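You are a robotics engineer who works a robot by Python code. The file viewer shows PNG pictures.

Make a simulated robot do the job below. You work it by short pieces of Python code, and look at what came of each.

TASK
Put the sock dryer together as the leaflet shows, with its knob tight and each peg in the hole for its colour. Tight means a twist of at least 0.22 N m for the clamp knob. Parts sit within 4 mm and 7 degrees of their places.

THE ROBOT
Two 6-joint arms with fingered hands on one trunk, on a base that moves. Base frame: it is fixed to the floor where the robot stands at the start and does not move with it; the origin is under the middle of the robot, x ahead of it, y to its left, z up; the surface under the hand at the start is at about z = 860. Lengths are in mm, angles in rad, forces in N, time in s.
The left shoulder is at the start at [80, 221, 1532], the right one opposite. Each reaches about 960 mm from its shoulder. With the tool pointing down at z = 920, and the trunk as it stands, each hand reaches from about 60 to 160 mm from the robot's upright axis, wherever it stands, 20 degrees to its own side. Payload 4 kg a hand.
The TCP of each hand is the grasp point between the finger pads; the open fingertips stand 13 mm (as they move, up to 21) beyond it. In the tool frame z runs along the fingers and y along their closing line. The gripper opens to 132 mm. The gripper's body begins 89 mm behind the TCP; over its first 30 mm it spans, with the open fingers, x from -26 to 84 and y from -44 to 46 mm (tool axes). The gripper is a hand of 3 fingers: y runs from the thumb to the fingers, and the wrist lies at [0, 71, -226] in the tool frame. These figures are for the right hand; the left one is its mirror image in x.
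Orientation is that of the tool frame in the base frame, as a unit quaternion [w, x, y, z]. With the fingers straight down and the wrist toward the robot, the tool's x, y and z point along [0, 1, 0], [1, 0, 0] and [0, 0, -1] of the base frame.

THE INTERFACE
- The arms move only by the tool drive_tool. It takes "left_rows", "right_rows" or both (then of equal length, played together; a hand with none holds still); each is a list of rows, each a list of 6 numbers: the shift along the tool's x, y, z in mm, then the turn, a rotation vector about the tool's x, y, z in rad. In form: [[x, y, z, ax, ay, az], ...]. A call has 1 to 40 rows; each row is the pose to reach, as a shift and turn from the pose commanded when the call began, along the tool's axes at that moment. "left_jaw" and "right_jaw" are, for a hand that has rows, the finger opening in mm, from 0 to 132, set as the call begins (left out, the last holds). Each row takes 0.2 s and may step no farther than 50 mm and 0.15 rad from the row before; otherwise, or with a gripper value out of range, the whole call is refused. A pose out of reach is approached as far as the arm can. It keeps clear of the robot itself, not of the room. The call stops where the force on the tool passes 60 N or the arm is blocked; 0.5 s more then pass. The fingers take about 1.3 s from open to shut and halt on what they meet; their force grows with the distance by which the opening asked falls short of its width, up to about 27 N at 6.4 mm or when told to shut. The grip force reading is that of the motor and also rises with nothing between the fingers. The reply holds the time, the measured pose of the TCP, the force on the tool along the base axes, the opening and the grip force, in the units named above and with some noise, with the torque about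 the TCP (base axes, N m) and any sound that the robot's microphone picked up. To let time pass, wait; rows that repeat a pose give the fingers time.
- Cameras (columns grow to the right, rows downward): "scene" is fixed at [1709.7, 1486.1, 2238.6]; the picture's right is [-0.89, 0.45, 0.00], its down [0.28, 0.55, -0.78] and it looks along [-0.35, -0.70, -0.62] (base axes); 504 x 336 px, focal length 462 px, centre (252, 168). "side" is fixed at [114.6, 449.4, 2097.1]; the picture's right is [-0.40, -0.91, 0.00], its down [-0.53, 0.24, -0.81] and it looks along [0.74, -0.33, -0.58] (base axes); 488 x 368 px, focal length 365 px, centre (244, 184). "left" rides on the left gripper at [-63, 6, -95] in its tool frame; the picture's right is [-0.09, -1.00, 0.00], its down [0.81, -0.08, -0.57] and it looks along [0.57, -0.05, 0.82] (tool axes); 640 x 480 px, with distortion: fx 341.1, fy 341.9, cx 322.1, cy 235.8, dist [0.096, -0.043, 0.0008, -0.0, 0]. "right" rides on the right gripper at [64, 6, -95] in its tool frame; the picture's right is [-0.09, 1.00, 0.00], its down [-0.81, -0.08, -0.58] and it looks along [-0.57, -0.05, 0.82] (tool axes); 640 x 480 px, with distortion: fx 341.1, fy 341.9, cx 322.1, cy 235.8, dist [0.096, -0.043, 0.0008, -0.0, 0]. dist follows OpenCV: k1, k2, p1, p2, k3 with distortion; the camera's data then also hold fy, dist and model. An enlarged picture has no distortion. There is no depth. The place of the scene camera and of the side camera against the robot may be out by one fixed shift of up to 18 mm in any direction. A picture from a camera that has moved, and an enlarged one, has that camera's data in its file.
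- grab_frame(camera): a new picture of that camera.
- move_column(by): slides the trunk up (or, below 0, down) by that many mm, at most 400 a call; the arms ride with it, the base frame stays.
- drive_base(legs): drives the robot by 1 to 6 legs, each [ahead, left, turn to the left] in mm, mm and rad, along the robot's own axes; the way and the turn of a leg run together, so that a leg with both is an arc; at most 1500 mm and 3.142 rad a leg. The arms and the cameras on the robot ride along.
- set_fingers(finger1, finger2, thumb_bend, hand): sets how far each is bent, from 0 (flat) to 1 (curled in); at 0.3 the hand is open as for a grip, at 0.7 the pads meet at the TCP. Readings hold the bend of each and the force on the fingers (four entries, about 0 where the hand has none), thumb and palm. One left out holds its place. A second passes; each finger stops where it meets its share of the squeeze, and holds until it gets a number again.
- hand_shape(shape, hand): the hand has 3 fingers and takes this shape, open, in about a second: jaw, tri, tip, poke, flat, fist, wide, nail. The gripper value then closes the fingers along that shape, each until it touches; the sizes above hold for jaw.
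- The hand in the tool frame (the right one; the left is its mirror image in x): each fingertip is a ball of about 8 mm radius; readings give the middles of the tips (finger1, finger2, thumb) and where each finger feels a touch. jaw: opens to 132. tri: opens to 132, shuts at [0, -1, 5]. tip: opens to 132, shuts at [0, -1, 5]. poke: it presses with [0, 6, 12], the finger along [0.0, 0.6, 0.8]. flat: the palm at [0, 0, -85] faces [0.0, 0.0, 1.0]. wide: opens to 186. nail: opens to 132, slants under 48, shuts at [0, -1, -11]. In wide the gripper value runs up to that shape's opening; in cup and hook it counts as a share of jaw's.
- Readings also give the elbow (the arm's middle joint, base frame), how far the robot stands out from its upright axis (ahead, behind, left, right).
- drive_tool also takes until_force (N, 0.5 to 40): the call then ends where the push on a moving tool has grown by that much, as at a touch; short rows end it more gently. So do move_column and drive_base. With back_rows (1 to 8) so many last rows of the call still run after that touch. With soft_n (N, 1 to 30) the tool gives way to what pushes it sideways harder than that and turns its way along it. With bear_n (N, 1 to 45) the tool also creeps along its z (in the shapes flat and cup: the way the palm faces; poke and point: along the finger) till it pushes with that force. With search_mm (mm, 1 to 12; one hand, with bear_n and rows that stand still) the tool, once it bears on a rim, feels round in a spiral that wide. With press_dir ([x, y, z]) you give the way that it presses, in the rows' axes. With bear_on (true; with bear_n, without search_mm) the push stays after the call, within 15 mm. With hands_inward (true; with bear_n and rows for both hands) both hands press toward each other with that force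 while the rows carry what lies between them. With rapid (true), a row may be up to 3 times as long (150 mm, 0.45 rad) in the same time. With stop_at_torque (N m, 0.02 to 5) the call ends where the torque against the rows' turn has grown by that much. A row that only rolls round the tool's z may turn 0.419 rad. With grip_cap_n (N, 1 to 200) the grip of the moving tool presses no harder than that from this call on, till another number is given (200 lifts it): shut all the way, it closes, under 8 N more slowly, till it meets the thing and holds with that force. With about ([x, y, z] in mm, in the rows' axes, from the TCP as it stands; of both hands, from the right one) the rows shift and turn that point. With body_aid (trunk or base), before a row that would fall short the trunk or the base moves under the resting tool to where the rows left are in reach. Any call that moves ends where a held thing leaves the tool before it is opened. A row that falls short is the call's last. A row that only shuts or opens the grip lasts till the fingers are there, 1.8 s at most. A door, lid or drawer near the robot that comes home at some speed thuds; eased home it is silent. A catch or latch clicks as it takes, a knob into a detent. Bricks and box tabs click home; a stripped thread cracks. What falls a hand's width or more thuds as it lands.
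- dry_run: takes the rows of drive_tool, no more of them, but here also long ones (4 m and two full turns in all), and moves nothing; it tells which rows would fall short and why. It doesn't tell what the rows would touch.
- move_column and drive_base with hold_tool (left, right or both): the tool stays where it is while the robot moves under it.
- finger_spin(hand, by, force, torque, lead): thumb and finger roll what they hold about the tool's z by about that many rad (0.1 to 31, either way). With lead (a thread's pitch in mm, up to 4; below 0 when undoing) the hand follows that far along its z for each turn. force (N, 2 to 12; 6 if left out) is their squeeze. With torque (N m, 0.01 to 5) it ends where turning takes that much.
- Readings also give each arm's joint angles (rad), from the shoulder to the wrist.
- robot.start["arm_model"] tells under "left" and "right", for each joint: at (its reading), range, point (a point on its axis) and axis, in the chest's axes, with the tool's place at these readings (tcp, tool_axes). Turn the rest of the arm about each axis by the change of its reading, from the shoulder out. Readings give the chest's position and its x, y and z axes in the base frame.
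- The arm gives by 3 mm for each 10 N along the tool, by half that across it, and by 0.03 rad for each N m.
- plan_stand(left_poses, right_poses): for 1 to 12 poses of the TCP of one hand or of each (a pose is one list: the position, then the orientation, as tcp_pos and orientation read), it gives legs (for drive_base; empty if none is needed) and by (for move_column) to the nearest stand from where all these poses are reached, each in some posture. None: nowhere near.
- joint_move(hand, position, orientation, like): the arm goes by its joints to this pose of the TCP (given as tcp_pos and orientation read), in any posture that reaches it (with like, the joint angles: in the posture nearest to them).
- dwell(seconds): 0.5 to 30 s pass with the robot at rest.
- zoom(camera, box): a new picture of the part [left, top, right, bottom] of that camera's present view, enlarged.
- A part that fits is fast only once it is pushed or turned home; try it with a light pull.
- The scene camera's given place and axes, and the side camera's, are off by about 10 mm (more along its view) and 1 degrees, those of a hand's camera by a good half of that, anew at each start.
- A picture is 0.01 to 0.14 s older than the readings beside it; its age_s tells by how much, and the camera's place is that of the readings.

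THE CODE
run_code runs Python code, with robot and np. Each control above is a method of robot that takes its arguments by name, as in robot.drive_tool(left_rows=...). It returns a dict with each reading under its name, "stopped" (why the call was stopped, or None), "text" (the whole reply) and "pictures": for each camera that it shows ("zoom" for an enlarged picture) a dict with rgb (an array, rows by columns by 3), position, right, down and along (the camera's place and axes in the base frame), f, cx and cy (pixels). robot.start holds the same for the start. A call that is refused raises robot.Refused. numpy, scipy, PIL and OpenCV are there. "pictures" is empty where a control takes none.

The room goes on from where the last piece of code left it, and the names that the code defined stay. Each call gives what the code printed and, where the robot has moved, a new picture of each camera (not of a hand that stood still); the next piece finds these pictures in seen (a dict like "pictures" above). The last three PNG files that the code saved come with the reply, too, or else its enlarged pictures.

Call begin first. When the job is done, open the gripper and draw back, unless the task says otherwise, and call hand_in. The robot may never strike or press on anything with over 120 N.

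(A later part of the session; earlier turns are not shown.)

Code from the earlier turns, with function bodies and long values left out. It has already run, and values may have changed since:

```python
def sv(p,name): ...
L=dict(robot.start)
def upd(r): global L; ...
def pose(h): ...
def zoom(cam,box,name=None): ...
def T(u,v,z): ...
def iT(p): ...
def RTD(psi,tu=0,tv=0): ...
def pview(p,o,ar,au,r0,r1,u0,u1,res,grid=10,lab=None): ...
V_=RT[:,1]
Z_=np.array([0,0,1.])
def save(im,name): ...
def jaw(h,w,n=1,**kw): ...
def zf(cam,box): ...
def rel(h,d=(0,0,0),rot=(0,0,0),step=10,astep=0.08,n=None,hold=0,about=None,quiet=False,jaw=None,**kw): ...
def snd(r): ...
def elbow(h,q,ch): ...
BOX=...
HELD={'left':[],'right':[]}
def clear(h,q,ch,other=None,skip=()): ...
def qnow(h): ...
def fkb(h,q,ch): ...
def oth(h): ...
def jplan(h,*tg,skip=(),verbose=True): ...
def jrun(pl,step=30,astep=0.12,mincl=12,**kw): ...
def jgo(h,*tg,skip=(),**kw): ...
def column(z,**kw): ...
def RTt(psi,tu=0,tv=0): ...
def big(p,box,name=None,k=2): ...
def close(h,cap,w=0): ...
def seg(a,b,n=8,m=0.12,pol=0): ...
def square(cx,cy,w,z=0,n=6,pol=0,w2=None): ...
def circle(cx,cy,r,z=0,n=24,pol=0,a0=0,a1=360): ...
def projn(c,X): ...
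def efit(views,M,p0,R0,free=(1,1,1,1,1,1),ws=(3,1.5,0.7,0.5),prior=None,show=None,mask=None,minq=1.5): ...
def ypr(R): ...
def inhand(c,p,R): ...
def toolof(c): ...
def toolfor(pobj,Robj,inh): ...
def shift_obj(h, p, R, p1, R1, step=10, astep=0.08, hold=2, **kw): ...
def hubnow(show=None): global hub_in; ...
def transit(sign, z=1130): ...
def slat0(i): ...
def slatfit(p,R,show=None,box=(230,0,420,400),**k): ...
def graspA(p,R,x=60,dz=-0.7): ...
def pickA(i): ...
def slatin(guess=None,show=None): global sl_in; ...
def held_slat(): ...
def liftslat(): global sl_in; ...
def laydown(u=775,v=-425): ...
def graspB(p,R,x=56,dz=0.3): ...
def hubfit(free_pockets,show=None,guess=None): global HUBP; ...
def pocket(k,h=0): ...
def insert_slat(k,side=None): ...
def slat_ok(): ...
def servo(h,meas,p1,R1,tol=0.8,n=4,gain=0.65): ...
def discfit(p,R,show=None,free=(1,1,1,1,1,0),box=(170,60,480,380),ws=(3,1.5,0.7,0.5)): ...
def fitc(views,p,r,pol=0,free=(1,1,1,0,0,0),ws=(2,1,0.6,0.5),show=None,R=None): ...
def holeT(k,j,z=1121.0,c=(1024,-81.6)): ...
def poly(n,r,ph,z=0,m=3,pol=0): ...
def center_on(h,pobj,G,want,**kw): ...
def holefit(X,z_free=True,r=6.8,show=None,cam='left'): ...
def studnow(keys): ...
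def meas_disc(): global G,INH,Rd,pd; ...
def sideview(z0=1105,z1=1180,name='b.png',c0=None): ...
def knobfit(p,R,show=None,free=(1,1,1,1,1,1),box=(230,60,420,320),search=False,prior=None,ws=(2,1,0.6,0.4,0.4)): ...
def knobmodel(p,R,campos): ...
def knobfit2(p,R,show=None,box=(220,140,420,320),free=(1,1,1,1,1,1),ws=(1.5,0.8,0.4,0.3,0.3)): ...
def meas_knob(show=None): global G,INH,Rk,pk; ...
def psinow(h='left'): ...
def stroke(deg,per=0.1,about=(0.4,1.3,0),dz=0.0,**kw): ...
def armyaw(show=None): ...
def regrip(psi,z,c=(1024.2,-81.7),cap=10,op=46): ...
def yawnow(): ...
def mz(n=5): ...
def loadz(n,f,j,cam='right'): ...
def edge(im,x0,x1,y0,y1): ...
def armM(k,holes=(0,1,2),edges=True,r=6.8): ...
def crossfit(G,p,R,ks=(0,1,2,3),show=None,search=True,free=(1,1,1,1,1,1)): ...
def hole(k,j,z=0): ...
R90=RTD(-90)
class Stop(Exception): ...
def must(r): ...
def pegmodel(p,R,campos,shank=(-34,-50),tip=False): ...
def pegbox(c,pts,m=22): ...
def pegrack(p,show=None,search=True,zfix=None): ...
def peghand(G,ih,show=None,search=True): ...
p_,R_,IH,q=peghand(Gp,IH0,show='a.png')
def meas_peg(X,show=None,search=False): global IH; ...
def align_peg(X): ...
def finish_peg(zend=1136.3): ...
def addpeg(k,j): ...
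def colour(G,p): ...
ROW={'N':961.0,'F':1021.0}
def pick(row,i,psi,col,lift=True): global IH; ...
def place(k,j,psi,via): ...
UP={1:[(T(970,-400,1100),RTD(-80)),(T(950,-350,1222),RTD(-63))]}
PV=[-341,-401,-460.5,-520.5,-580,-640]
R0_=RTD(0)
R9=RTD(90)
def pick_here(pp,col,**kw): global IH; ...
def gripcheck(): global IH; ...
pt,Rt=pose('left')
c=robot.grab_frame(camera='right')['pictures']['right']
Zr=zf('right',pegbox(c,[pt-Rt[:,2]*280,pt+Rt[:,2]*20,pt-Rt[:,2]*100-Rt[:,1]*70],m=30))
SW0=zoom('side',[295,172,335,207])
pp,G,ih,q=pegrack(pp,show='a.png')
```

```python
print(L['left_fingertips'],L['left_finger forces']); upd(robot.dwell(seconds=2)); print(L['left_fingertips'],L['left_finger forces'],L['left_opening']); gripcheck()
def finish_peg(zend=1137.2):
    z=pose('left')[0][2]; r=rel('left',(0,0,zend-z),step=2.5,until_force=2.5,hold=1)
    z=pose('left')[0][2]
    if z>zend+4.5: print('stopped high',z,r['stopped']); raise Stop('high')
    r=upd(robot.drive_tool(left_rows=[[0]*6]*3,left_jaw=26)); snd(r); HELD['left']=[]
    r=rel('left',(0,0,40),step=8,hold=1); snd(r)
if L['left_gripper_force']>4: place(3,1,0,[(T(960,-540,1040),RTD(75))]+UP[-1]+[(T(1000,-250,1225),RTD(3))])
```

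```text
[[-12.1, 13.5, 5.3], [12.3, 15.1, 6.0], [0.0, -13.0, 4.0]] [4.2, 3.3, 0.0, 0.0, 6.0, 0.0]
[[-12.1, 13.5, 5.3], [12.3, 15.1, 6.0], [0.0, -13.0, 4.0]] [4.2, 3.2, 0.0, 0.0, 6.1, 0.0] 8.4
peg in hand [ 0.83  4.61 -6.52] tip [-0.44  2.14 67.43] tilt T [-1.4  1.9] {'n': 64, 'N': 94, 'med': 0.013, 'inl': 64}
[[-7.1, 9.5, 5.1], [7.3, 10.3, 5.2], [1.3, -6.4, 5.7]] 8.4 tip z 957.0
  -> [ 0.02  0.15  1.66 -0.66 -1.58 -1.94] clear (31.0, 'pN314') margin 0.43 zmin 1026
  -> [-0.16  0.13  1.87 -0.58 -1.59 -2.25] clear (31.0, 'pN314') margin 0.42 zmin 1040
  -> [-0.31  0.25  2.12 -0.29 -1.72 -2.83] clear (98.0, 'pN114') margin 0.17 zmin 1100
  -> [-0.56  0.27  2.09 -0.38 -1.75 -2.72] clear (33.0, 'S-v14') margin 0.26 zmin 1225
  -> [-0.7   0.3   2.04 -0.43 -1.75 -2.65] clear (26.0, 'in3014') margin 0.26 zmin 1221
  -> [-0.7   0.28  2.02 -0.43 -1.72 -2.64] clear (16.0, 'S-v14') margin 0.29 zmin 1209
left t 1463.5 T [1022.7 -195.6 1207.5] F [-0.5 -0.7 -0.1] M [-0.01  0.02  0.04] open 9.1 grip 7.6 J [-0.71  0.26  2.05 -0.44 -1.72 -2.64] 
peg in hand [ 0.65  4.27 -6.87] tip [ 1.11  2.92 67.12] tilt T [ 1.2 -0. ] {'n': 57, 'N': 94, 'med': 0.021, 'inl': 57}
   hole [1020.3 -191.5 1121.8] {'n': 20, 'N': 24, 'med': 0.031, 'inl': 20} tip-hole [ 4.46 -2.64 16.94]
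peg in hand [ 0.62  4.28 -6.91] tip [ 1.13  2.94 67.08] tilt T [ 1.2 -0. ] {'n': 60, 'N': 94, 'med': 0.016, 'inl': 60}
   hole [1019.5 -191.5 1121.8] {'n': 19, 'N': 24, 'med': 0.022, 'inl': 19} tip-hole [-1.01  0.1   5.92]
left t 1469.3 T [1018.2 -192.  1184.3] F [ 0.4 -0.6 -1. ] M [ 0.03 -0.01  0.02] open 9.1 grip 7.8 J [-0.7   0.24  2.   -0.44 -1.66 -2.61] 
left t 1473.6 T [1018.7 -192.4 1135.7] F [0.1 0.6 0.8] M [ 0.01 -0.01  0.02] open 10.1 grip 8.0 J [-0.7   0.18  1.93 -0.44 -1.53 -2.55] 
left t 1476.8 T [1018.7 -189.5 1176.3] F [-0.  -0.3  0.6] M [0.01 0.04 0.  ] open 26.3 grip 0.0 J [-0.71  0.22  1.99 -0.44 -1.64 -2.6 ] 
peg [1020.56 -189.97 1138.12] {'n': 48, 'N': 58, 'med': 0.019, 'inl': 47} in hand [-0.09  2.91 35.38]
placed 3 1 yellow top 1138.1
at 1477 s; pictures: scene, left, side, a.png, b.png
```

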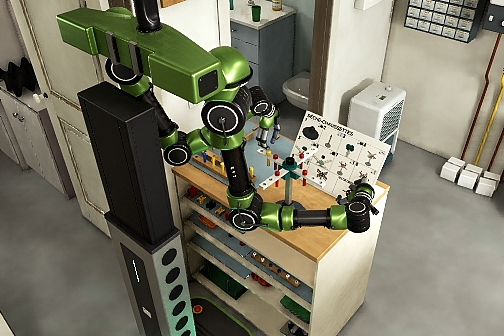

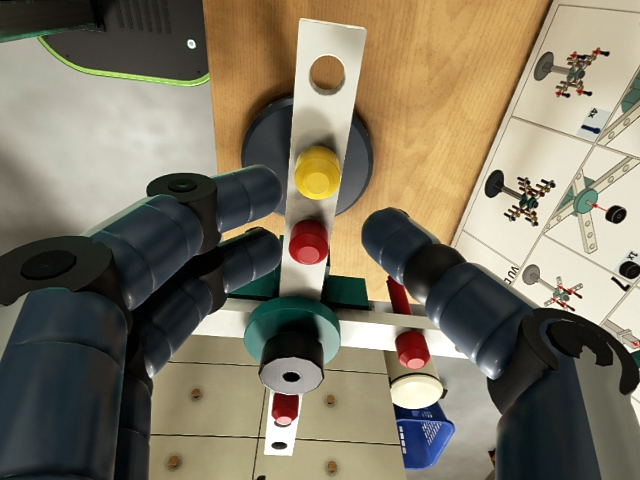

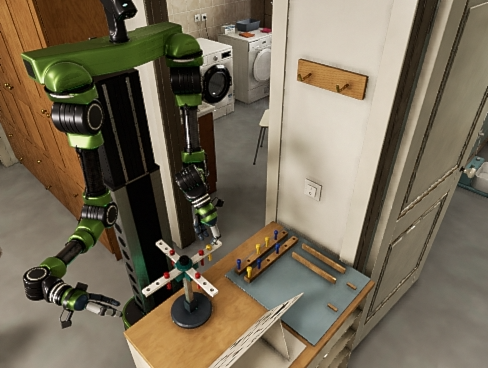

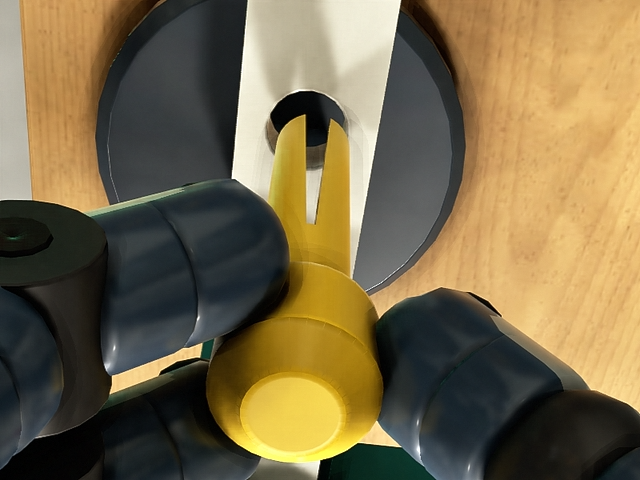

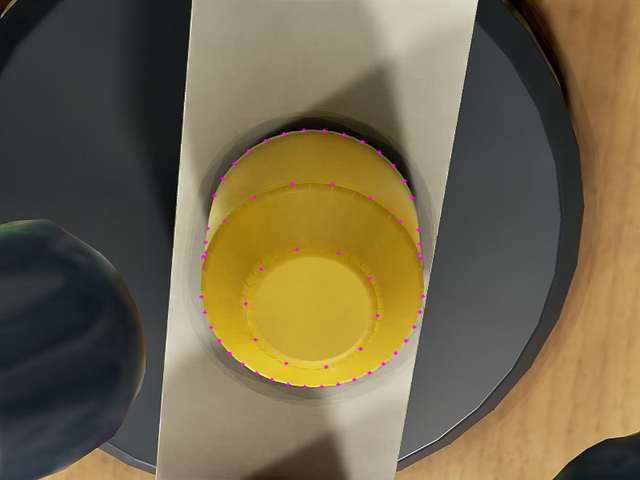

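```python
def pick2(row,i,psi,col,via):
    Rr=RTD(psi); pp=T(ROW[row]-(2 if psi>0 else 0),PV[i],942.3)
    must(jgo('left',*via,(pp+Z_*70-Rr[:,1]*2,Rr),(pp+Z_*36-Rr[:,1]*2,Rr),left_jaw=30)); BOX.pop(f'p{row}{i}',None); upd(robot.dwell(seconds=0.6))
    pick_here(pp,col); must(rel('left',(0,0,58),step=8,hold=1)); gripcheck()
rel('left',(0,0,45),step=12)
pick2('F',3,88,'yellow',[(T(1000,-250,1225),RTD(3))]+UP[-1][::-1])
```

```text
left t 1478.5 T [1017.3 -190.9 1219.9] F [-0.7  0.4 -0.5] M [ 0.01 -0.02 -0.02] open 26.3 grip 0.1 J [-0.7   0.29  2.04 -0.44 -1.75 -2.65] 
  -> [-0.56  0.26  2.09 -0.38 -1.75 -2.72] clear (66.0, 'in310') margin 0.26 zmin 1219
  -> [-0.31  0.25  2.12 -0.28 -1.72 -2.83] clear (78.0, 'in310') margin 0.17 zmin 1225
  -> [-0.16  0.12  1.87 -0.58 -1.59 -2.25] clear (122.0, 'S-v0') margin 0.42 zmin 1100
  -> [-0.02  0.03  1.73 -0.7  -1.7  -1.71] clear (58.0, 'pF31') margin 0.3 zmin 1012
  -> [-0.02  0.02  1.63 -0.7  -1.63 -1.64] clear (25.0, 'pF31') margin 0.38 zmin 978
left t 1482.8 T [1019.5 -521.   975.8] F [-0.1  0.2  0.9] M [ 0.03 -0.   -0.01] open 29.5 grip 0.0 J [-0.02  0.01  1.65 -0.69 -1.63 -1.64] 
peg [1018.35 -519.24  941.59] {'n': 47, 'N': 58, 'med': 0.01, 'inl': 47} in hand [ 0.34  2.86 32.46]
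peg [1017.9  -521.43  942.85] {'n': 55, 'N': 58, 'med': 0.013, 'inl': 55} in hand [-0.79  2.39 12.24]
peg [1018.08 -521.07  942.4 ] {'n': 52, 'N': 58, 'med': 0.009, 'inl': 52} in hand [ 0.89  1.92 -5.72]
left t 1490.9 T [1019.5 -522.3  938.2] F [ 0.6 -0.4 -0.4] M [0.02 0.02 0.04] open 10.9 grip 7.7 J [-0.03  0.02  1.53 -0.69 -1.54 -1.57] 
 tips [[-12.4, 13.2, 5.0], [12.0, 14.7, 4.2], [0.1, -12.9, 4.8]] touch [[-6.9, 9.1, 4.7], [7.5, 10.2, 5.1], [0.5, -5.8, 4.0]] ff [2.9, 3.9, 0.0, 0.0, 7.0, 0.1]
left t 1494.3 T [1019.6 -521.2  967.3] F [ 0.  -0.2 -0.5] M [ 0.03  0.03 -0.03] open 10.9 grip 8.1 J [-0.03  0.01  1.63 -0.69 -1.61 -1.62] 
left t 1496.3 T [1020.5 -522.1 1025.7] F [-0.1 -0.3  0.9] M [ 0.03 -0.01  0.01] open 9.6 grip 8.5 J [-0.03  0.02  1.79 -0.7  -1.74 -1.73] 
peg in hand [ 1.84  4.15 -5.84] tip [-0.24  1.72 68.09] tilt T [-1.4  1.6] {'n': 62, 'N': 94, 'med': 0.029, 'inl': 62}
[[-7.2, 8.1, 5.6], [7.5, 9.7, 4.1], [0.2, -5.7, 3.9]] 9.6 tip z 956.0
at 1497 s; pictures: scene, left, side, a.png
```

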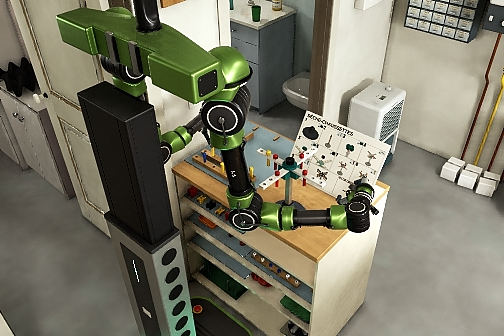

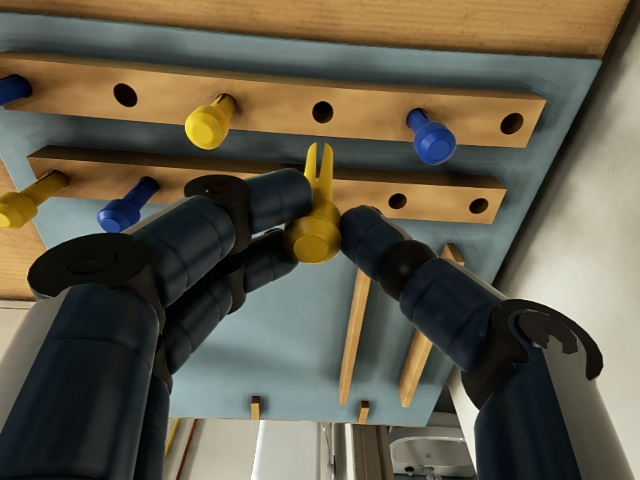

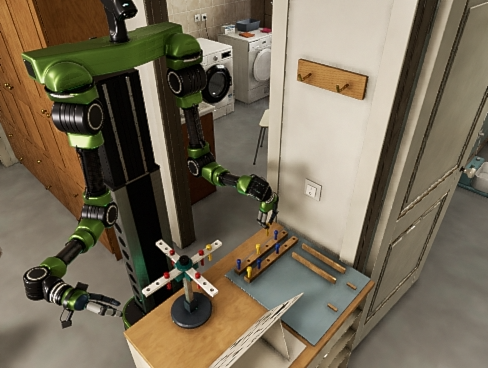

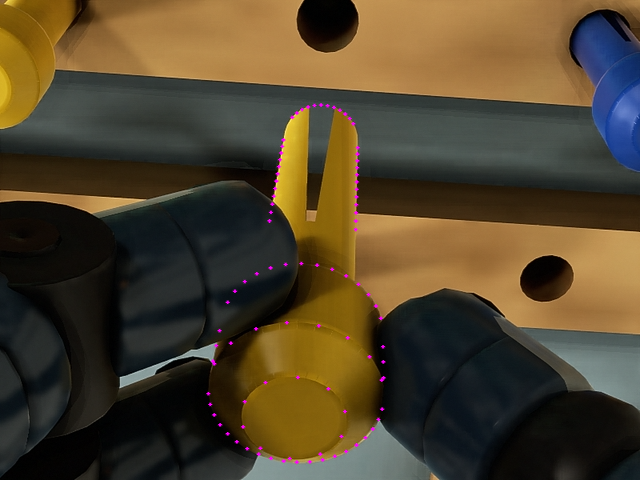

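```python
place(1,1,0,UP[-1]+[(T(950,-200,1230),R0_),(T(955,-20,1230),R0_)])
```

```text
-> [-0.16  0.12  1.87 -0.58 -1.59 -2.25] clear (43.0, 'pF214') margin 0.42 zmin 1026
  -> [-0.31  0.25  2.12 -0.28 -1.72 -2.83] clear (98.0, 'pN114') margin 0.17 zmin 1100
  -> [-0.59  0.42  1.87 -0.36 -1.67 -2.71] clear (59.0, 'in3114') margin 0.29 zmin 1225
  -> [-0.85  0.69  1.39 -0.5  -1.58 -2.43] clear (18.0, 'in2014') margin 0.43 zmin 1227
  -> [-1.    0.67  1.41 -0.57 -1.64 -2.31] clear (19.0, 'in1014') margin 0.37 zmin 1221
  -> [-1.    0.65  1.39 -0.57 -1.61 -2.3 ] clear (14.0, 'S+v14') margin 0.39 zmin 1209
left t 1508.1 T [1027.7   26.6 1207.4] F [0.1 0.4 0.8] M [-0.04  0.01 -0.02] open 10.6 grip 6.8 J [-1.    0.65  1.41 -0.57 -1.63 -2.3 ] 
peg in hand [ 1.53  4.59 -6.39] tip [ 0.05  0.56 67.48] tilt T [2.5 1.3] {'n': 55, 'N': 94, 'med': 0.022, 'inl': 54}
   hole [1027.9   28.5 1121.8] {'n': 19, 'N': 24, 'med': 0.02, 'inl': 19} tip-hole [ 0.9  -1.84 15.8 ]
left t 1509.9 T [1024.6   27.6 1203.8] F [-0.1  0.4 -0.8] M [-0.01 -0.04 -0.01] open 10.7 grip 8.0 J [-0.98  0.66  1.38 -0.52 -1.62 -2.29] 
peg in hand [ 1.38  4.52 -6.56] tip [ 0.81  0.78 67.34] tilt T [ 0.4 -0.6] {'n': 57, 'N': 94, 'med': 0.018, 'inl': 57}
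   hole [1027.9   28.8 1121.8] {'n': 21, 'N': 24, 'med': 0.031, 'inl': 21} tip-hole [-0.65  0.99 12.3 ]
peg in hand [ 1.41  4.52 -6.5 ] tip [ 0.83  0.78 67.4 ] tilt T [ 0.3 -0.5] {'n': 58, 'N': 94, 'med': 0.02, 'inl': 57}
   hole [1027.5   27.6 1121.8] {'n': 21, 'N': 24, 'med': 0.034, 'inl': 20} tip-hole [-0.5   0.57  4.48]
left t 1515.3 T [1023.3   24.6 1182.2] F [-0.2  0.8 -0.2] M [ 0.03 -0.02  0.03] open 9.3 grip 8.3 J [-0.98  0.64  1.37 -0.52 -1.58 -2.27] 
left t 1519.4 T [1024.4   25.3 1138.4] F [-0.2 -0.8 -0.5] M [-0.01  0.01  0.  ] open 9.2 grip 8.0 J [-0.98  0.6   1.29 -0.52 -1.49 -2.22] 
left t 1522.6 T [1023.9   26.1 1177.9] F [-0.2  0.1  0.2] M [ 0.03 -0.    0.02] open 24.8 grip 0.0 J [-0.98  0.63  1.36 -0.52 -1.57 -2.27] 
peg [1027.64   28.44 1137.96] {'n': 48, 'N': 58, 'med': 0.016, 'inl': 48} in hand [ 1.49  2.8  38.17]
placed 1 1 yellow top 1138.0
at 1523 s; pictures: scene, left, side, a.png, b.png
```

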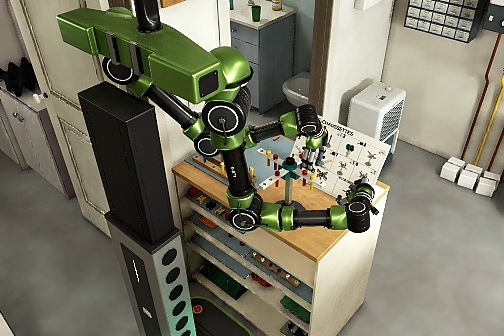

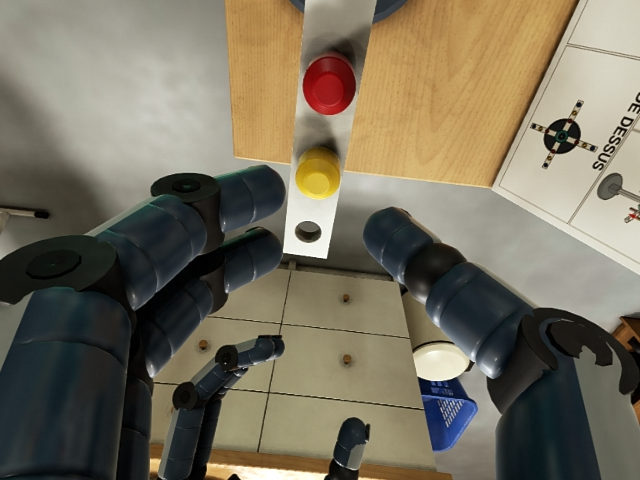

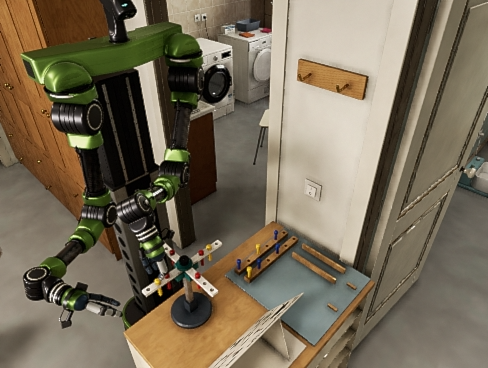

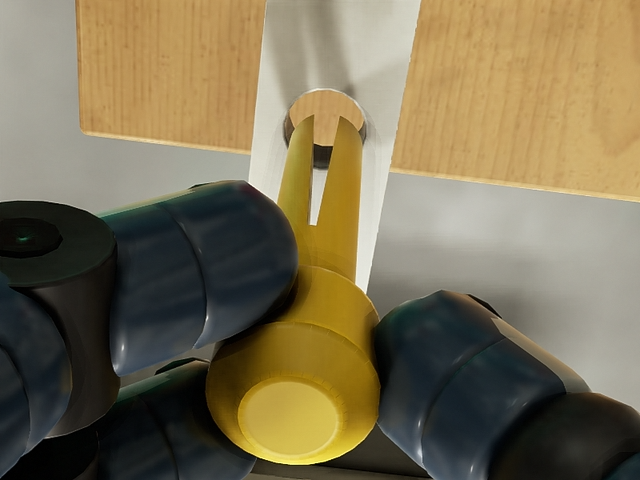

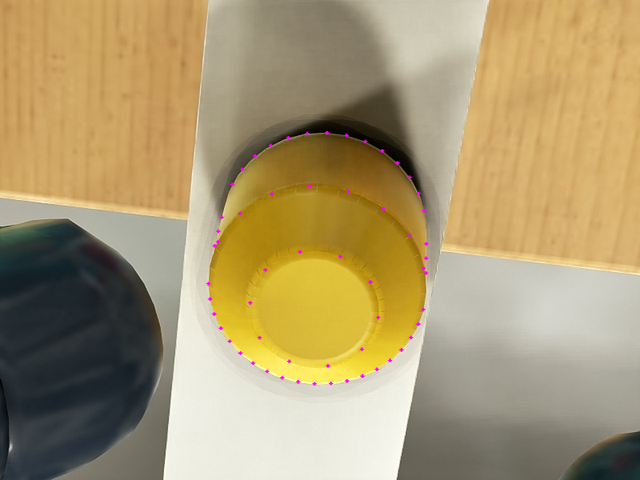

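```python
rel('left',(0,0,45),step=12)
must(jgo('left',(T(955,-20,1228),R0_),(T(950,-200,1228),R0_),*UP[-1][::-1],(T(930,-480,1060),RTD(75))))
must(jgo('left',(T(930,-450,1060),R90)))
pick2('N',0,-90,'yellow',[])
```

```text
left t 1524.4 T [1023.1   25.4 1223.5] F [ 0.3 -0.8  0.7] M [-0.02  0.01 -0.02] open 24.8 grip 0.0 J [-0.98  0.68  1.42 -0.52 -1.66 -2.32] 
  -> [-0.85  0.69  1.39 -0.5  -1.57 -2.43] clear (68.0, 'knob1') margin 0.44 zmin 1222
  -> [-0.58  0.42  1.87 -0.36 -1.67 -2.71] clear (65.0, 'knob1') margin 0.29 zmin 1225
  -> [-0.31  0.25  2.12 -0.28 -1.72 -2.83] clear (83.0, 'in310') margin 0.17 zmin 1225
  -> [-0.15  0.13  1.87 -0.58 -1.59 -2.25] clear (123.0, 'S-v0') margin 0.42 zmin 1100
  -> [-0.1   0.24  1.6  -0.69 -1.68 -1.87] clear (110.0, 'pN32') margin 0.33 zmin 1060
left t 1530.0 T [ 928.6 -480.1 1056.7] F [-1.3  0.3  0.6] M [ 0.   -0.02 -0.01] open 25.0 grip 0.0 J [-0.11  0.23  1.61 -0.69 -1.68 -1.87] 
  -> [ 0.12  0.29  1.53  0.72 -1.84  1.64] clear (107.0, 'pN32') margin 0.16 zmin 1052
left t 1542.9 T [ 929.5 -449.3 1058.4] F [0.6 0.2 0. ] M [-0.07 -0.01  0.01] open 25.0 grip 0.1 J [ 0.12  0.28  1.55  0.72 -1.84  1.64] 
  -> [-0.11  0.19  1.53  0.69 -1.61  1.75] clear (58.0, 'pN00') margin 0.39 zmin 1012
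  -> [-0.11  0.19  1.43  0.69 -1.54  1.69] clear (25.0, 'pN00') margin 0.47 zmin 978
left t 1544.7 T [ 960.4 -340.7  979.5] F [0.1 0.1 0.3] M [0.02 0.01 0.02] open 29.4 grip 0.0 J [-0.11  0.18  1.45  0.7  -1.54  1.69] 
peg [ 960.52 -340.64  942.24] {'n': 53, 'N': 58, 'med': 0.008, 'inl': 53} in hand [ 0.1   0.17 35.22]
peg [ 961.33 -340.77  942.95] {'n': 57, 'N': 58, 'med': 0.009, 'inl': 57} in hand [-0.35  2.26 11.22]
peg [ 961.34 -340.34  942.79] {'n': 55, 'N': 58, 'med': 0.011, 'inl': 55} in hand [ 1.21  2.72 -6.01]
left t 1553.0 T [ 959.8 -337.6  937.9] F [-0.1  0.2  0.4] M [-0.01 -0.01 -0.03] open 11.4 grip 8.1 J [-0.12  0.2   1.31  0.7  -1.44  1.61] 
 tips [[-12.4, 12.8, 5.0], [11.9, 16.1, 5.6], [0.8, -12.5, 3.5]] touch [[-5.9, 9.0, 5.0], [8.1, 11.3, 5.5], [0.8, -6.1, 3.7]] ff [2.9, 4.0, 0.0, 0.1, 6.7, 0.0]
left t 1556.4 T [ 959.5 -339.5  966.2] F [ 0.2 -0.9 -0.5] M [ 0.02 -0.02  0.01] open 10.2 grip 7.9 J [-0.12  0.19  1.41  0.7  -1.51  1.67] 
left t 1558.5 T [ 959.5 -338.7 1025.5] F [ 0.3  0.2 -0.2] M [ 0.04 -0.04  0.  ] open 10.1 grip 8.2 J [-0.12  0.19  1.58  0.7  -1.64  1.78] 
peg in hand [ 1.82  4.53 -6.5 ] tip [ 0.23  3.09 67.47] tilt T [ 1.4 -1.4] {'n': 66, 'N': 94, 'med': 0.018, 'inl': 66}
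[[-5.3, 9.5, 4.7], [8.4, 9.6, 5.9], [1.7, -6.3, 3.5]] 10.1 tip z 956.3
at 1559 s; pictures: scene, left, side, a.png
```

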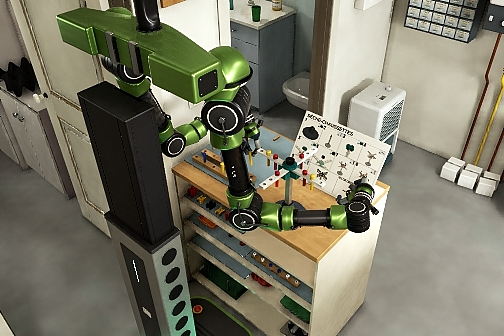

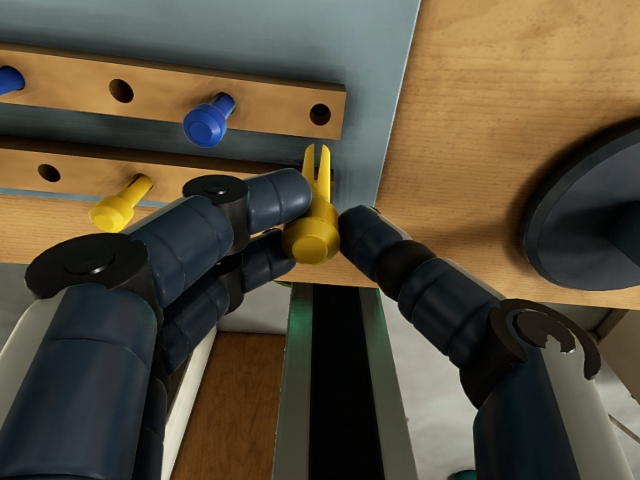

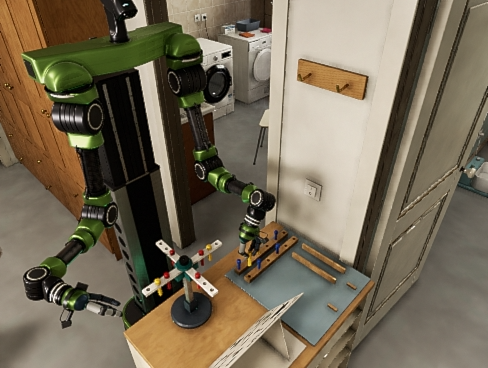

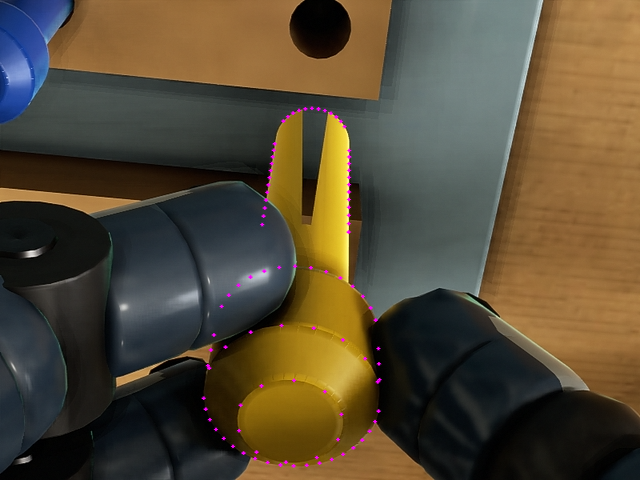

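```python
WANT=np.array([0.1,2.0,-6.6])
a=IH[0].copy(); upd(robot.dwell(seconds=3)); gripcheck(); print(L['left_fingertips'],L['left_gripper_force'])
if np.abs(IH[0]-a).max()<0.8 and L['left_gripper_force']>4:
    place(2,1,-90,[(T(950,-380,1100),RTD(-80)),UP[1][1],(T(920,-200,1225),RTD(-80))])
```

```text
peg in hand [ 1.6   4.45 -6.37] tip [ 0.95  3.04 67.61] tilt T [ 0.7 -1.4] {'n': 65, 'N': 94, 'med': 0.018, 'inl': 65}
[[-6.2, 9.1, 5.2], [8.6, 10.5, 5.3], [1.0, -5.3, 4.5]] 9.6 tip z 956.1
[[-12.4, 12.8, 5.0], [11.9, 16.1, 5.6], [-0.3, -11.9, 4.3]] 8.3
  -> [-0.03  0.22  1.75  0.7  -1.75  1.98] clear (49.0, 'pN114') margin 0.25 zmin 1025
  -> [-0.11  0.32  1.99  0.59 -1.84  2.46] clear (91.0, 'pN114') margin 0.17 zmin 1100
  -> [-0.38  0.52  1.69  0.59 -1.76  2.37] clear (85.0, 'S-v14') margin 0.25 zmin 1222
  -> [-0.56  0.69  1.37  0.58 -1.63  2.3 ] clear (25.0, 'in2014') margin 0.38 zmin 1221
  -> [-0.56  0.67  1.36  0.58 -1.61  2.28] clear (14.0, 'S-u14') margin 0.4 zmin 1209
left t 1569.8 T [ 916.   -74.9 1209.2] F [-0.5  0.7  0.4] M [-0.01  0.02 -0.04] open 10.2 grip 8.4 J [-0.57  0.66  1.39  0.57 -1.61  2.3 ] 
peg in hand [ 1.25  4.25 -6.71] tip [ 2.26  3.26 67.28] tilt T [-0.7 -0.7] {'n': 54, 'N': 94, 'med': 0.021, 'inl': 54}
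   hole [ 915.2  -77.4 1121.8] {'n': 18, 'N': 24, 'med': 0.055, 'inl': 18} tip-hole [ 3.47 -0.61 17.84]
peg in hand [ 1.22  4.26 -6.75] tip [ 2.04  3.21 67.23] tilt T [-0.6 -0.7] {'n': 61, 'N': 94, 'med': 0.014, 'inl': 61}
   hole [ 915.2  -77.7 1121.8] {'n': 22, 'N': 24, 'med': 0.025, 'inl': 22} tip-hole [-1.34 -1.42  6.81]
peg in hand [ 1.24  4.26 -6.74] tip [ 2.06  3.24 67.24] tilt T [-0.6 -0.7] {'n': 60, 'N': 94, 'med': 0.033, 'inl': 60}
   hole [ 915.3  -77.5 1121.8] {'n': 20, 'N': 24, 'med': 0.039, 'inl': 20} tip-hole [ 0.1  -0.64  6.42]
left t 1577.3 T [ 913.3  -75.4 1181.5] F [ 0.2 -0.3 -0.3] M [-0.02 -0.02 -0.03] open 10.4 grip 8.3 J [-0.57  0.65  1.33  0.57 -1.55  2.26] 
left t 1581.4 T [ 912.5  -75.2 1138.5] F [-0.1  0.9  0.9] M [-0.   -0.03  0.03] open 10.4 grip 7.9 J [-0.57  0.61  1.26  0.57 -1.46  2.2 ] 
left t 1584.4 T [ 912.8  -75.5 1177. ] F [-0.1 -0.8 -0.3] M [-0.01  0.02  0.01] open 26.3 grip 0.0 J [-0.57  0.64  1.33  0.57 -1.54  2.25] 
peg [ 915.16  -78.97 1138.89] {'n': 49, 'N': 58, 'med': 0.016, 'inl': 49} in hand [ 2.17  3.07 36.33]
placed 2 1 yellow top 1138.9
at 1585 s; pictures: scene, left, side, a.png, b.png
```

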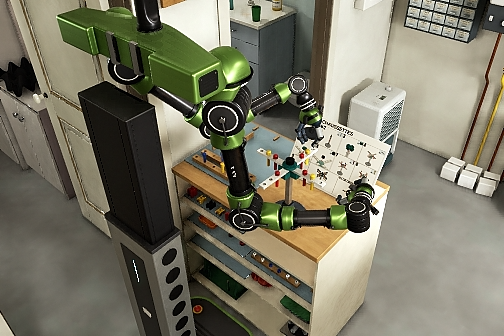

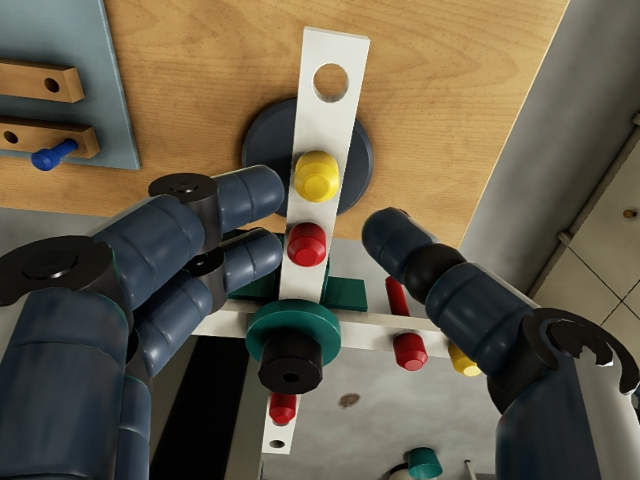

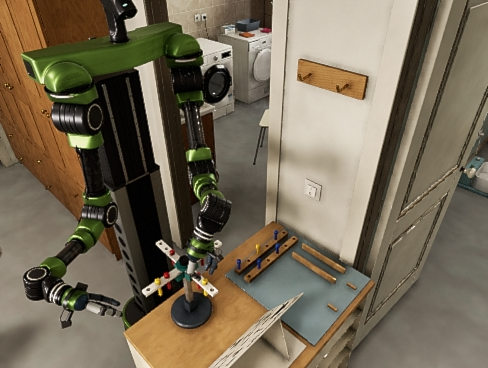

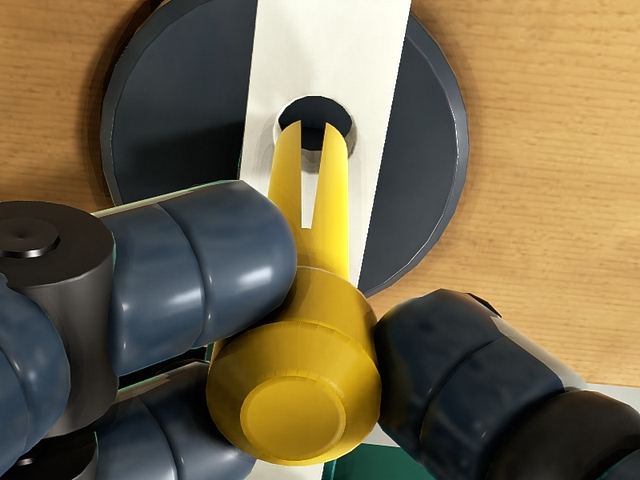

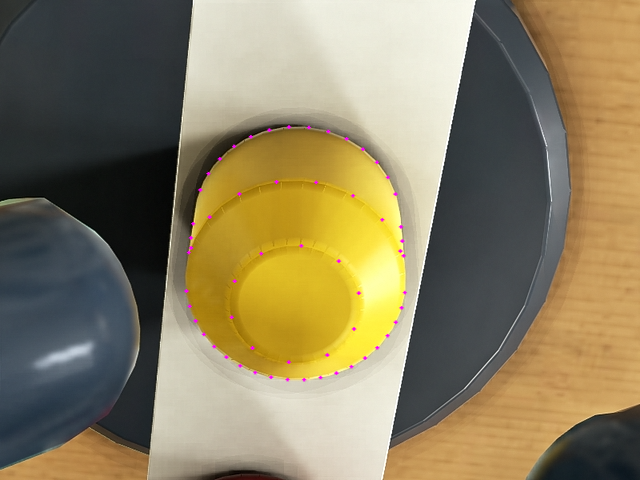

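```python
rel('left',(0,0,45),step=12)
pick2('F',2,-90,'yellow',[(T(920,-200,1225),RTD(-80))]+UP[1][::-1])
```

```text
left t 1586.3 T [ 912.7  -73.9 1224.9] F [-0.2 -0.6 -0.1] M [0.02 0.   0.01] open 26.3 grip 0.1 J [-0.57  0.69  1.39  0.57 -1.63  2.31] 
  -> [-0.38  0.51  1.69  0.59 -1.76  2.37] clear (71.0, 'in210') margin 0.25 zmin 1224
  -> [-0.11  0.32  1.99  0.59 -1.84  2.45] clear (103.0, 'in310') margin 0.17 zmin 1222
  -> [ 0.02  0.17  1.81  0.71 -1.79  1.95] clear (109.0, 'S-v4') margin 0.21 zmin 1100
  -> [ 0.18  0.04  1.71  0.71 -1.83  1.55] clear (58.0, 'pF20') margin 0.18 zmin 1012
  -> [ 0.18  0.04  1.62  0.7  -1.75  1.49] clear (25.0, 'pF20') margin 0.26 zmin 978
left t 1591.3 T [1017.7 -460.   974.5] F [-0.6  0.4 -0.3] M [ 0.02 -0.03  0.  ] open 29.7 grip 0.0 J [ 0.17  0.04  1.61  0.7  -1.75  1.48] 
peg [1020.76 -460.69  941.83] {'n': 51, 'N': 58, 'med': 0.022, 'inl': 51} in hand [ 2.01  0.77 30.85]
peg [1020.04 -460.93  942.31] {'n': 50, 'N': 58, 'med': 0.031, 'inl': 50} in hand [-0.87  2.21 12.01]
peg [1020.25 -460.76  941.83] {'n': 50, 'N': 58, 'med': 0.016, 'inl': 50} in hand [ 0.1   2.05 -5.89]
left t 1599.1 T [1019.5 -459.3  937.3] F [ 0.4  0.2 -0.5] M [-0.02  0.01  0.  ] open 11.4 grip 6.7 J [ 0.17  0.04  1.5   0.69 -1.66  1.42] 
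 tips [[-11.8, 14.2, 5.0], [11.5, 14.4, 4.6], [0.0, -13.2, 4.4]] touch [[-7.9, 10.2, 4.6], [6.3, 10.3, 3.6], [1.0, -6.7, 3.9]] ff [4.0, 2.2, 0.0, 0.0, 5.9, 0.0]
left t 1602.6 T [1019.1 -458.6  967.6] F [-0.6 -0.6  0.7] M [ 0.04 -0.03  0.  ] open 9.1 grip 7.7 J [ 0.17  0.04  1.6   0.7  -1.73  1.47] 
left t 1604.8 T [1021.6 -458.3 1025.5] F [ 0.  -0.4 -0.4] M [-0.01  0.02  0.03] open 9.1 grip 7.9 J [ 0.17  0.04  1.76  0.72 -1.86  1.58] 
peg in hand [-0.3   4.06 -6.4 ] tip [ 2.14  2.32 67.54] tilt T [-1.9 -1.3] {'n': 63, 'N': 94, 'med': 0.01, 'inl': 63}
[[-8.0, 8.0, 4.5], [6.9, 8.7, 4.7], [1.2, -6.0, 4.2]] 9.1 tip z 955.4
at 1605 s; pictures: scene, left, side, a.png
```

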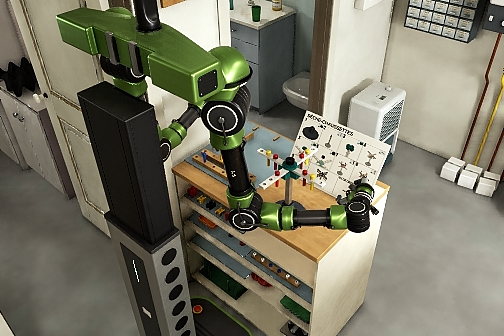

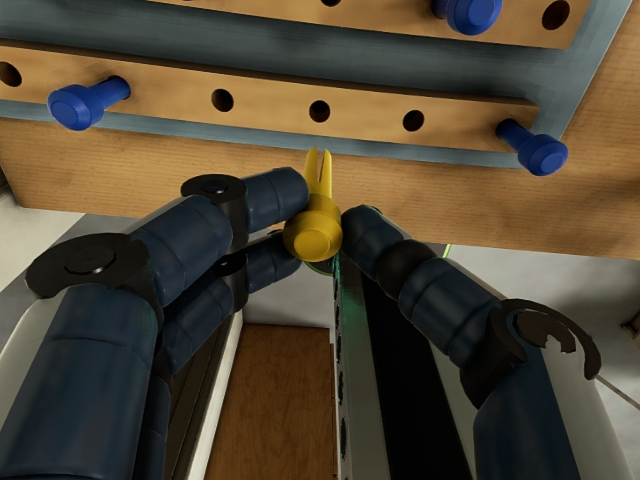

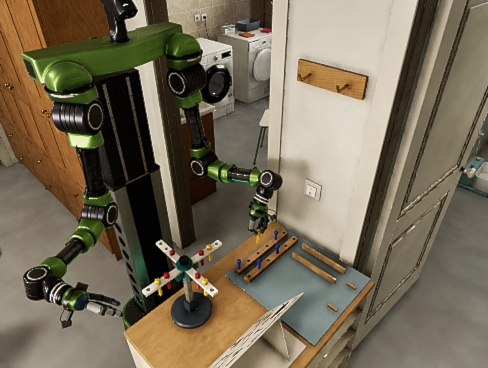

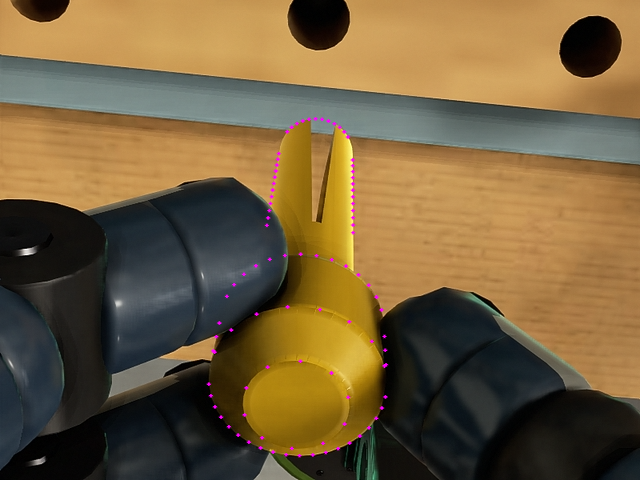

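```python
place(0,1,-90,UP[1]+[(T(1080,-230,1222),RTD(-78))])
```

```text
-> [ 0.02  0.17  1.81  0.71 -1.79  1.96] clear (59.0, 'pN114') margin 0.22 zmin 1026
  -> [-0.11  0.33  1.99  0.59 -1.84  2.45] clear (90.0, 'pN114') margin 0.17 zmin 1100
  -> [-0.47  0.16  2.24  0.55 -1.87  2.56] clear (31.0, 'S-v14') margin 0.14 zmin 1221
  -> [-0.84  0.28  2.06  0.46 -1.76  2.63] clear (19.0, 'in0014') margin 0.24 zmin 1221
  -> [-0.84  0.26  2.05  0.46 -1.73  2.61] clear (16.0, 'S+u14') margin 0.27 zmin 1209
left t 1613.6 T [1135.   -85.6 1210.6] F [-0.1  0.5 -0.6] M [ 0.02  0.02 -0.02] open 9.2 grip 7.8 J [-0.84  0.26  2.06  0.45 -1.74  2.62] 
peg in hand [ 0.16  3.89 -6.25] tip [ 0.96  2.9  67.73] tilt T [-0.7 -1. ] {'n': 59, 'N': 94, 'med': 0.042, 'inl': 59}
   hole [1135.   -86.1 1121.8] {'n': 23, 'N': 24, 'med': 0.044, 'inl': 23} tip-hole [ 1.43 -1.3  18.43]
peg in hand [ 0.06  3.89 -6.39] tip [ 0.73  2.88 67.6 ] tilt T [-0.6 -1. ] {'n': 55, 'N': 94, 'med': 0.025, 'inl': 55}
   hole [1134.7  -86.6 1121.8] {'n': 17, 'N': 24, 'med': 0.024, 'inl': 17} tip-hole [0.26 0.43 5.45]
left t 1620.1 T [1133.2  -84.1 1182.8] F [ 0.1 -0.   0.5] M [ 0.01 -0.03  0.  ] open 9.2 grip 8.9 J [-0.84  0.22  2.02  0.45 -1.67  2.58] 
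left t 1624.3 T [1133.9  -84.5 1135.4] F [ 0.3 -0.6 -0.1] M [-0.   -0.01  0.  ] open 9.7 grip 8.0 J [-0.84  0.16  1.95  0.45 -1.55  2.53] 
left t 1627.5 T [1134.1  -84.1 1177. ] F [ 0.1 -0.7  0.4] M [-0.   -0.01  0.03] open 24.7 grip 0.0 J [-0.84  0.21  2.01  0.45 -1.65  2.58] 
peg [1134.68  -86.68 1138.34] {'n': 49, 'N': 58, 'med': 0.029, 'inl': 49} in hand [ 0.    3.2  36.51]
placed 0 1 yellow top 1138.3
at 1628 s; pictures: scene, left, side, a.png, b.png
```

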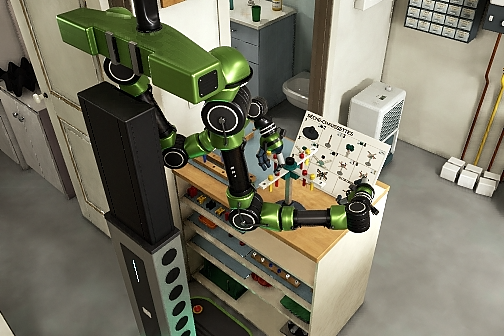

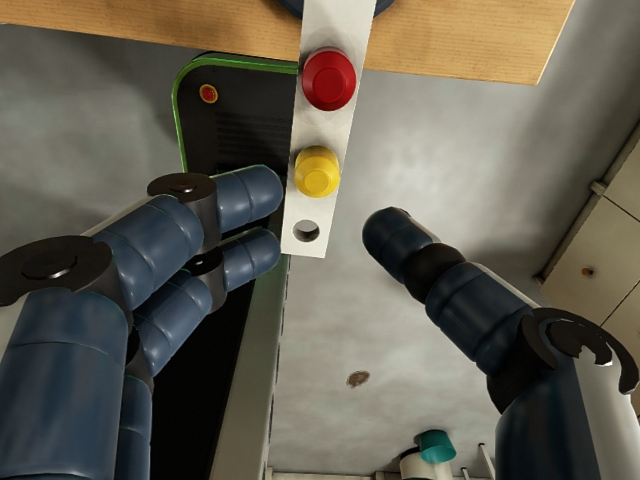

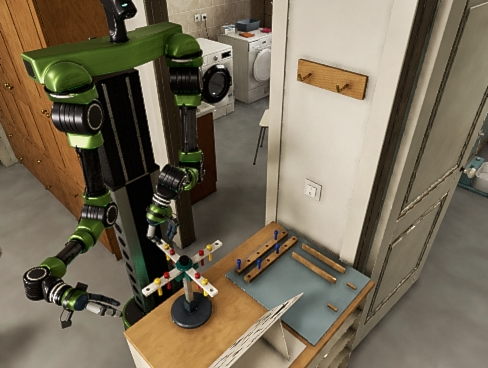

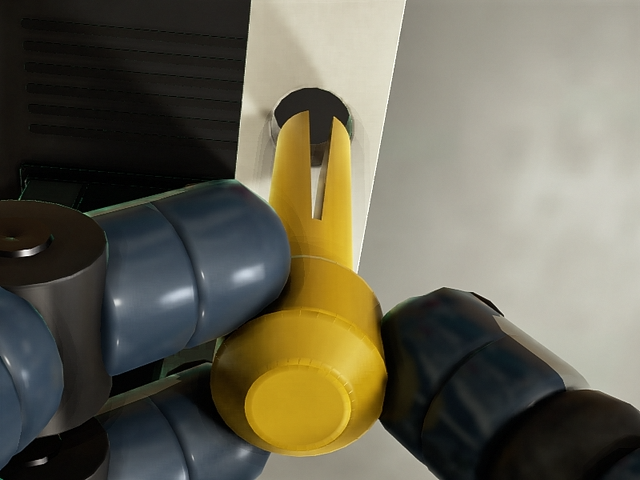

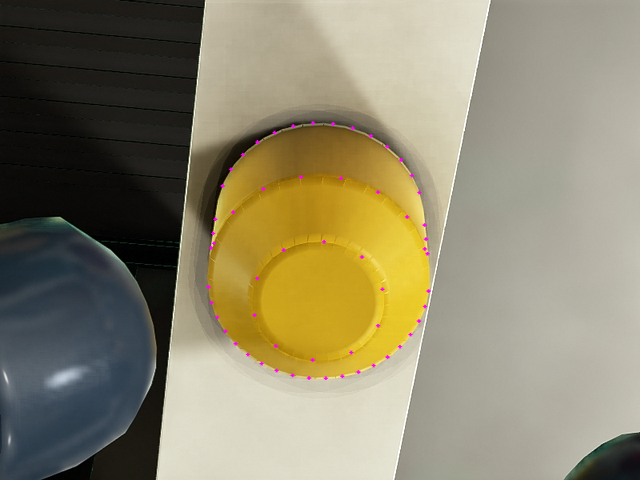

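```python
rel('left',(0,0,42),step=12)
pick2('F',0,-90,'blue',[(T(1080,-230,1220),RTD(-78))]+UP[1][::-1])
```

```text
left t 1629.3 T [1132.9  -85.4 1218.4] F [0.2 0.1 0. ] M [ 0.03 -0.    0.02] open 24.7 grip 0.0 J [-0.84  0.27  2.07  0.46 -1.76  2.63] 
  -> [-0.47  0.15  2.24  0.56 -1.87  2.56] clear (64.0, 'in010') margin 0.14 zmin 1218
  -> [-0.11  0.33  1.99  0.59 -1.84  2.45] clear (72.0, 'in312') margin 0.17 zmin 1219
  -> [ 0.02  0.17  1.81  0.71 -1.8   1.95] clear (110.0, 'S-v4') margin 0.21 zmin 1100
  -> [-0.13  0.03  1.72  0.69 -1.64  1.79] clear (45.0, 'S-v6') margin 0.37 zmin 1012
  -> [-0.13  0.03  1.63  0.69 -1.56  1.72] clear (25.0, 'pF00') margin 0.45 zmin 978
left t 1634.1 T [1021.2 -338.9  979.8] F [ 0.9 -0.5 -0.8] M [ 0.02  0.01 -0.03] open 28.7 grip 0.1 J [-0.14  0.02  1.65  0.69 -1.56  1.74] 
peg [1021.2  -340.14  941.91] {'n': 47, 'N': 58, 'med': 0.021, 'inl': 46} in hand [-0.79  1.24 35.95]
peg [1021.5  -340.75  941.94] {'n': 46, 'N': 58, 'med': 0.026, 'inl': 46} in hand [ 0.13  1.93 11.47]
peg [1022.   -340.79  942.37] {'n': 51, 'N': 58, 'med': 0.021, 'inl': 51} in hand [ 0.32  2.52 -6.46]
left t 1641.9 T [1020.8 -338.6  937.4] F [-0.4 -0.3 -0.3] M [ 0.03 -0.    0.02] open 9.8 grip 7.3 J [-0.14  0.03  1.51  0.69 -1.46  1.66] 
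 tips [[-12.4, 15.6, 5.2], [12.4, 12.9, 5.1], [-0.6, -11.9, 4.3]] touch [[-7.5, 11.6, 4.1], [6.5, 9.8, 5.2], [-0.5, -6.3, 4.1]] ff [4.0, 3.4, 0.0, 0.1, 7.5, 0.0]
left t 1645.6 T [1021.9 -337.9  965.5] F [ 0.3 -0.3  0. ] M [ 0.01 -0.    0.01] open 9.8 grip 8.1 J [-0.14  0.02  1.61  0.69 -1.52  1.72] 
left t 1647.5 T [1021.7 -337.9 1023. ] F [ 0.  -0.2 -0.1] M [0.02 0.02 0.  ] open 10.8 grip 8.5 J [-0.14  0.03  1.77  0.69 -1.65  1.82] 
peg in hand [ 0.18  4.19 -6.97] tip [ 0.09  2.   66.99] tilt T [ 0.1 -1.4] {'n': 57, 'N': 94, 'med': 0.024, 'inl': 57}
[[-7.5, 10.0, 5.3], [6.0, 8.7, 5.6], [-0.9, -6.3, 3.8]] 10.8 tip z 954.2
at 1648 s; pictures: scene, left, side, a.png
```

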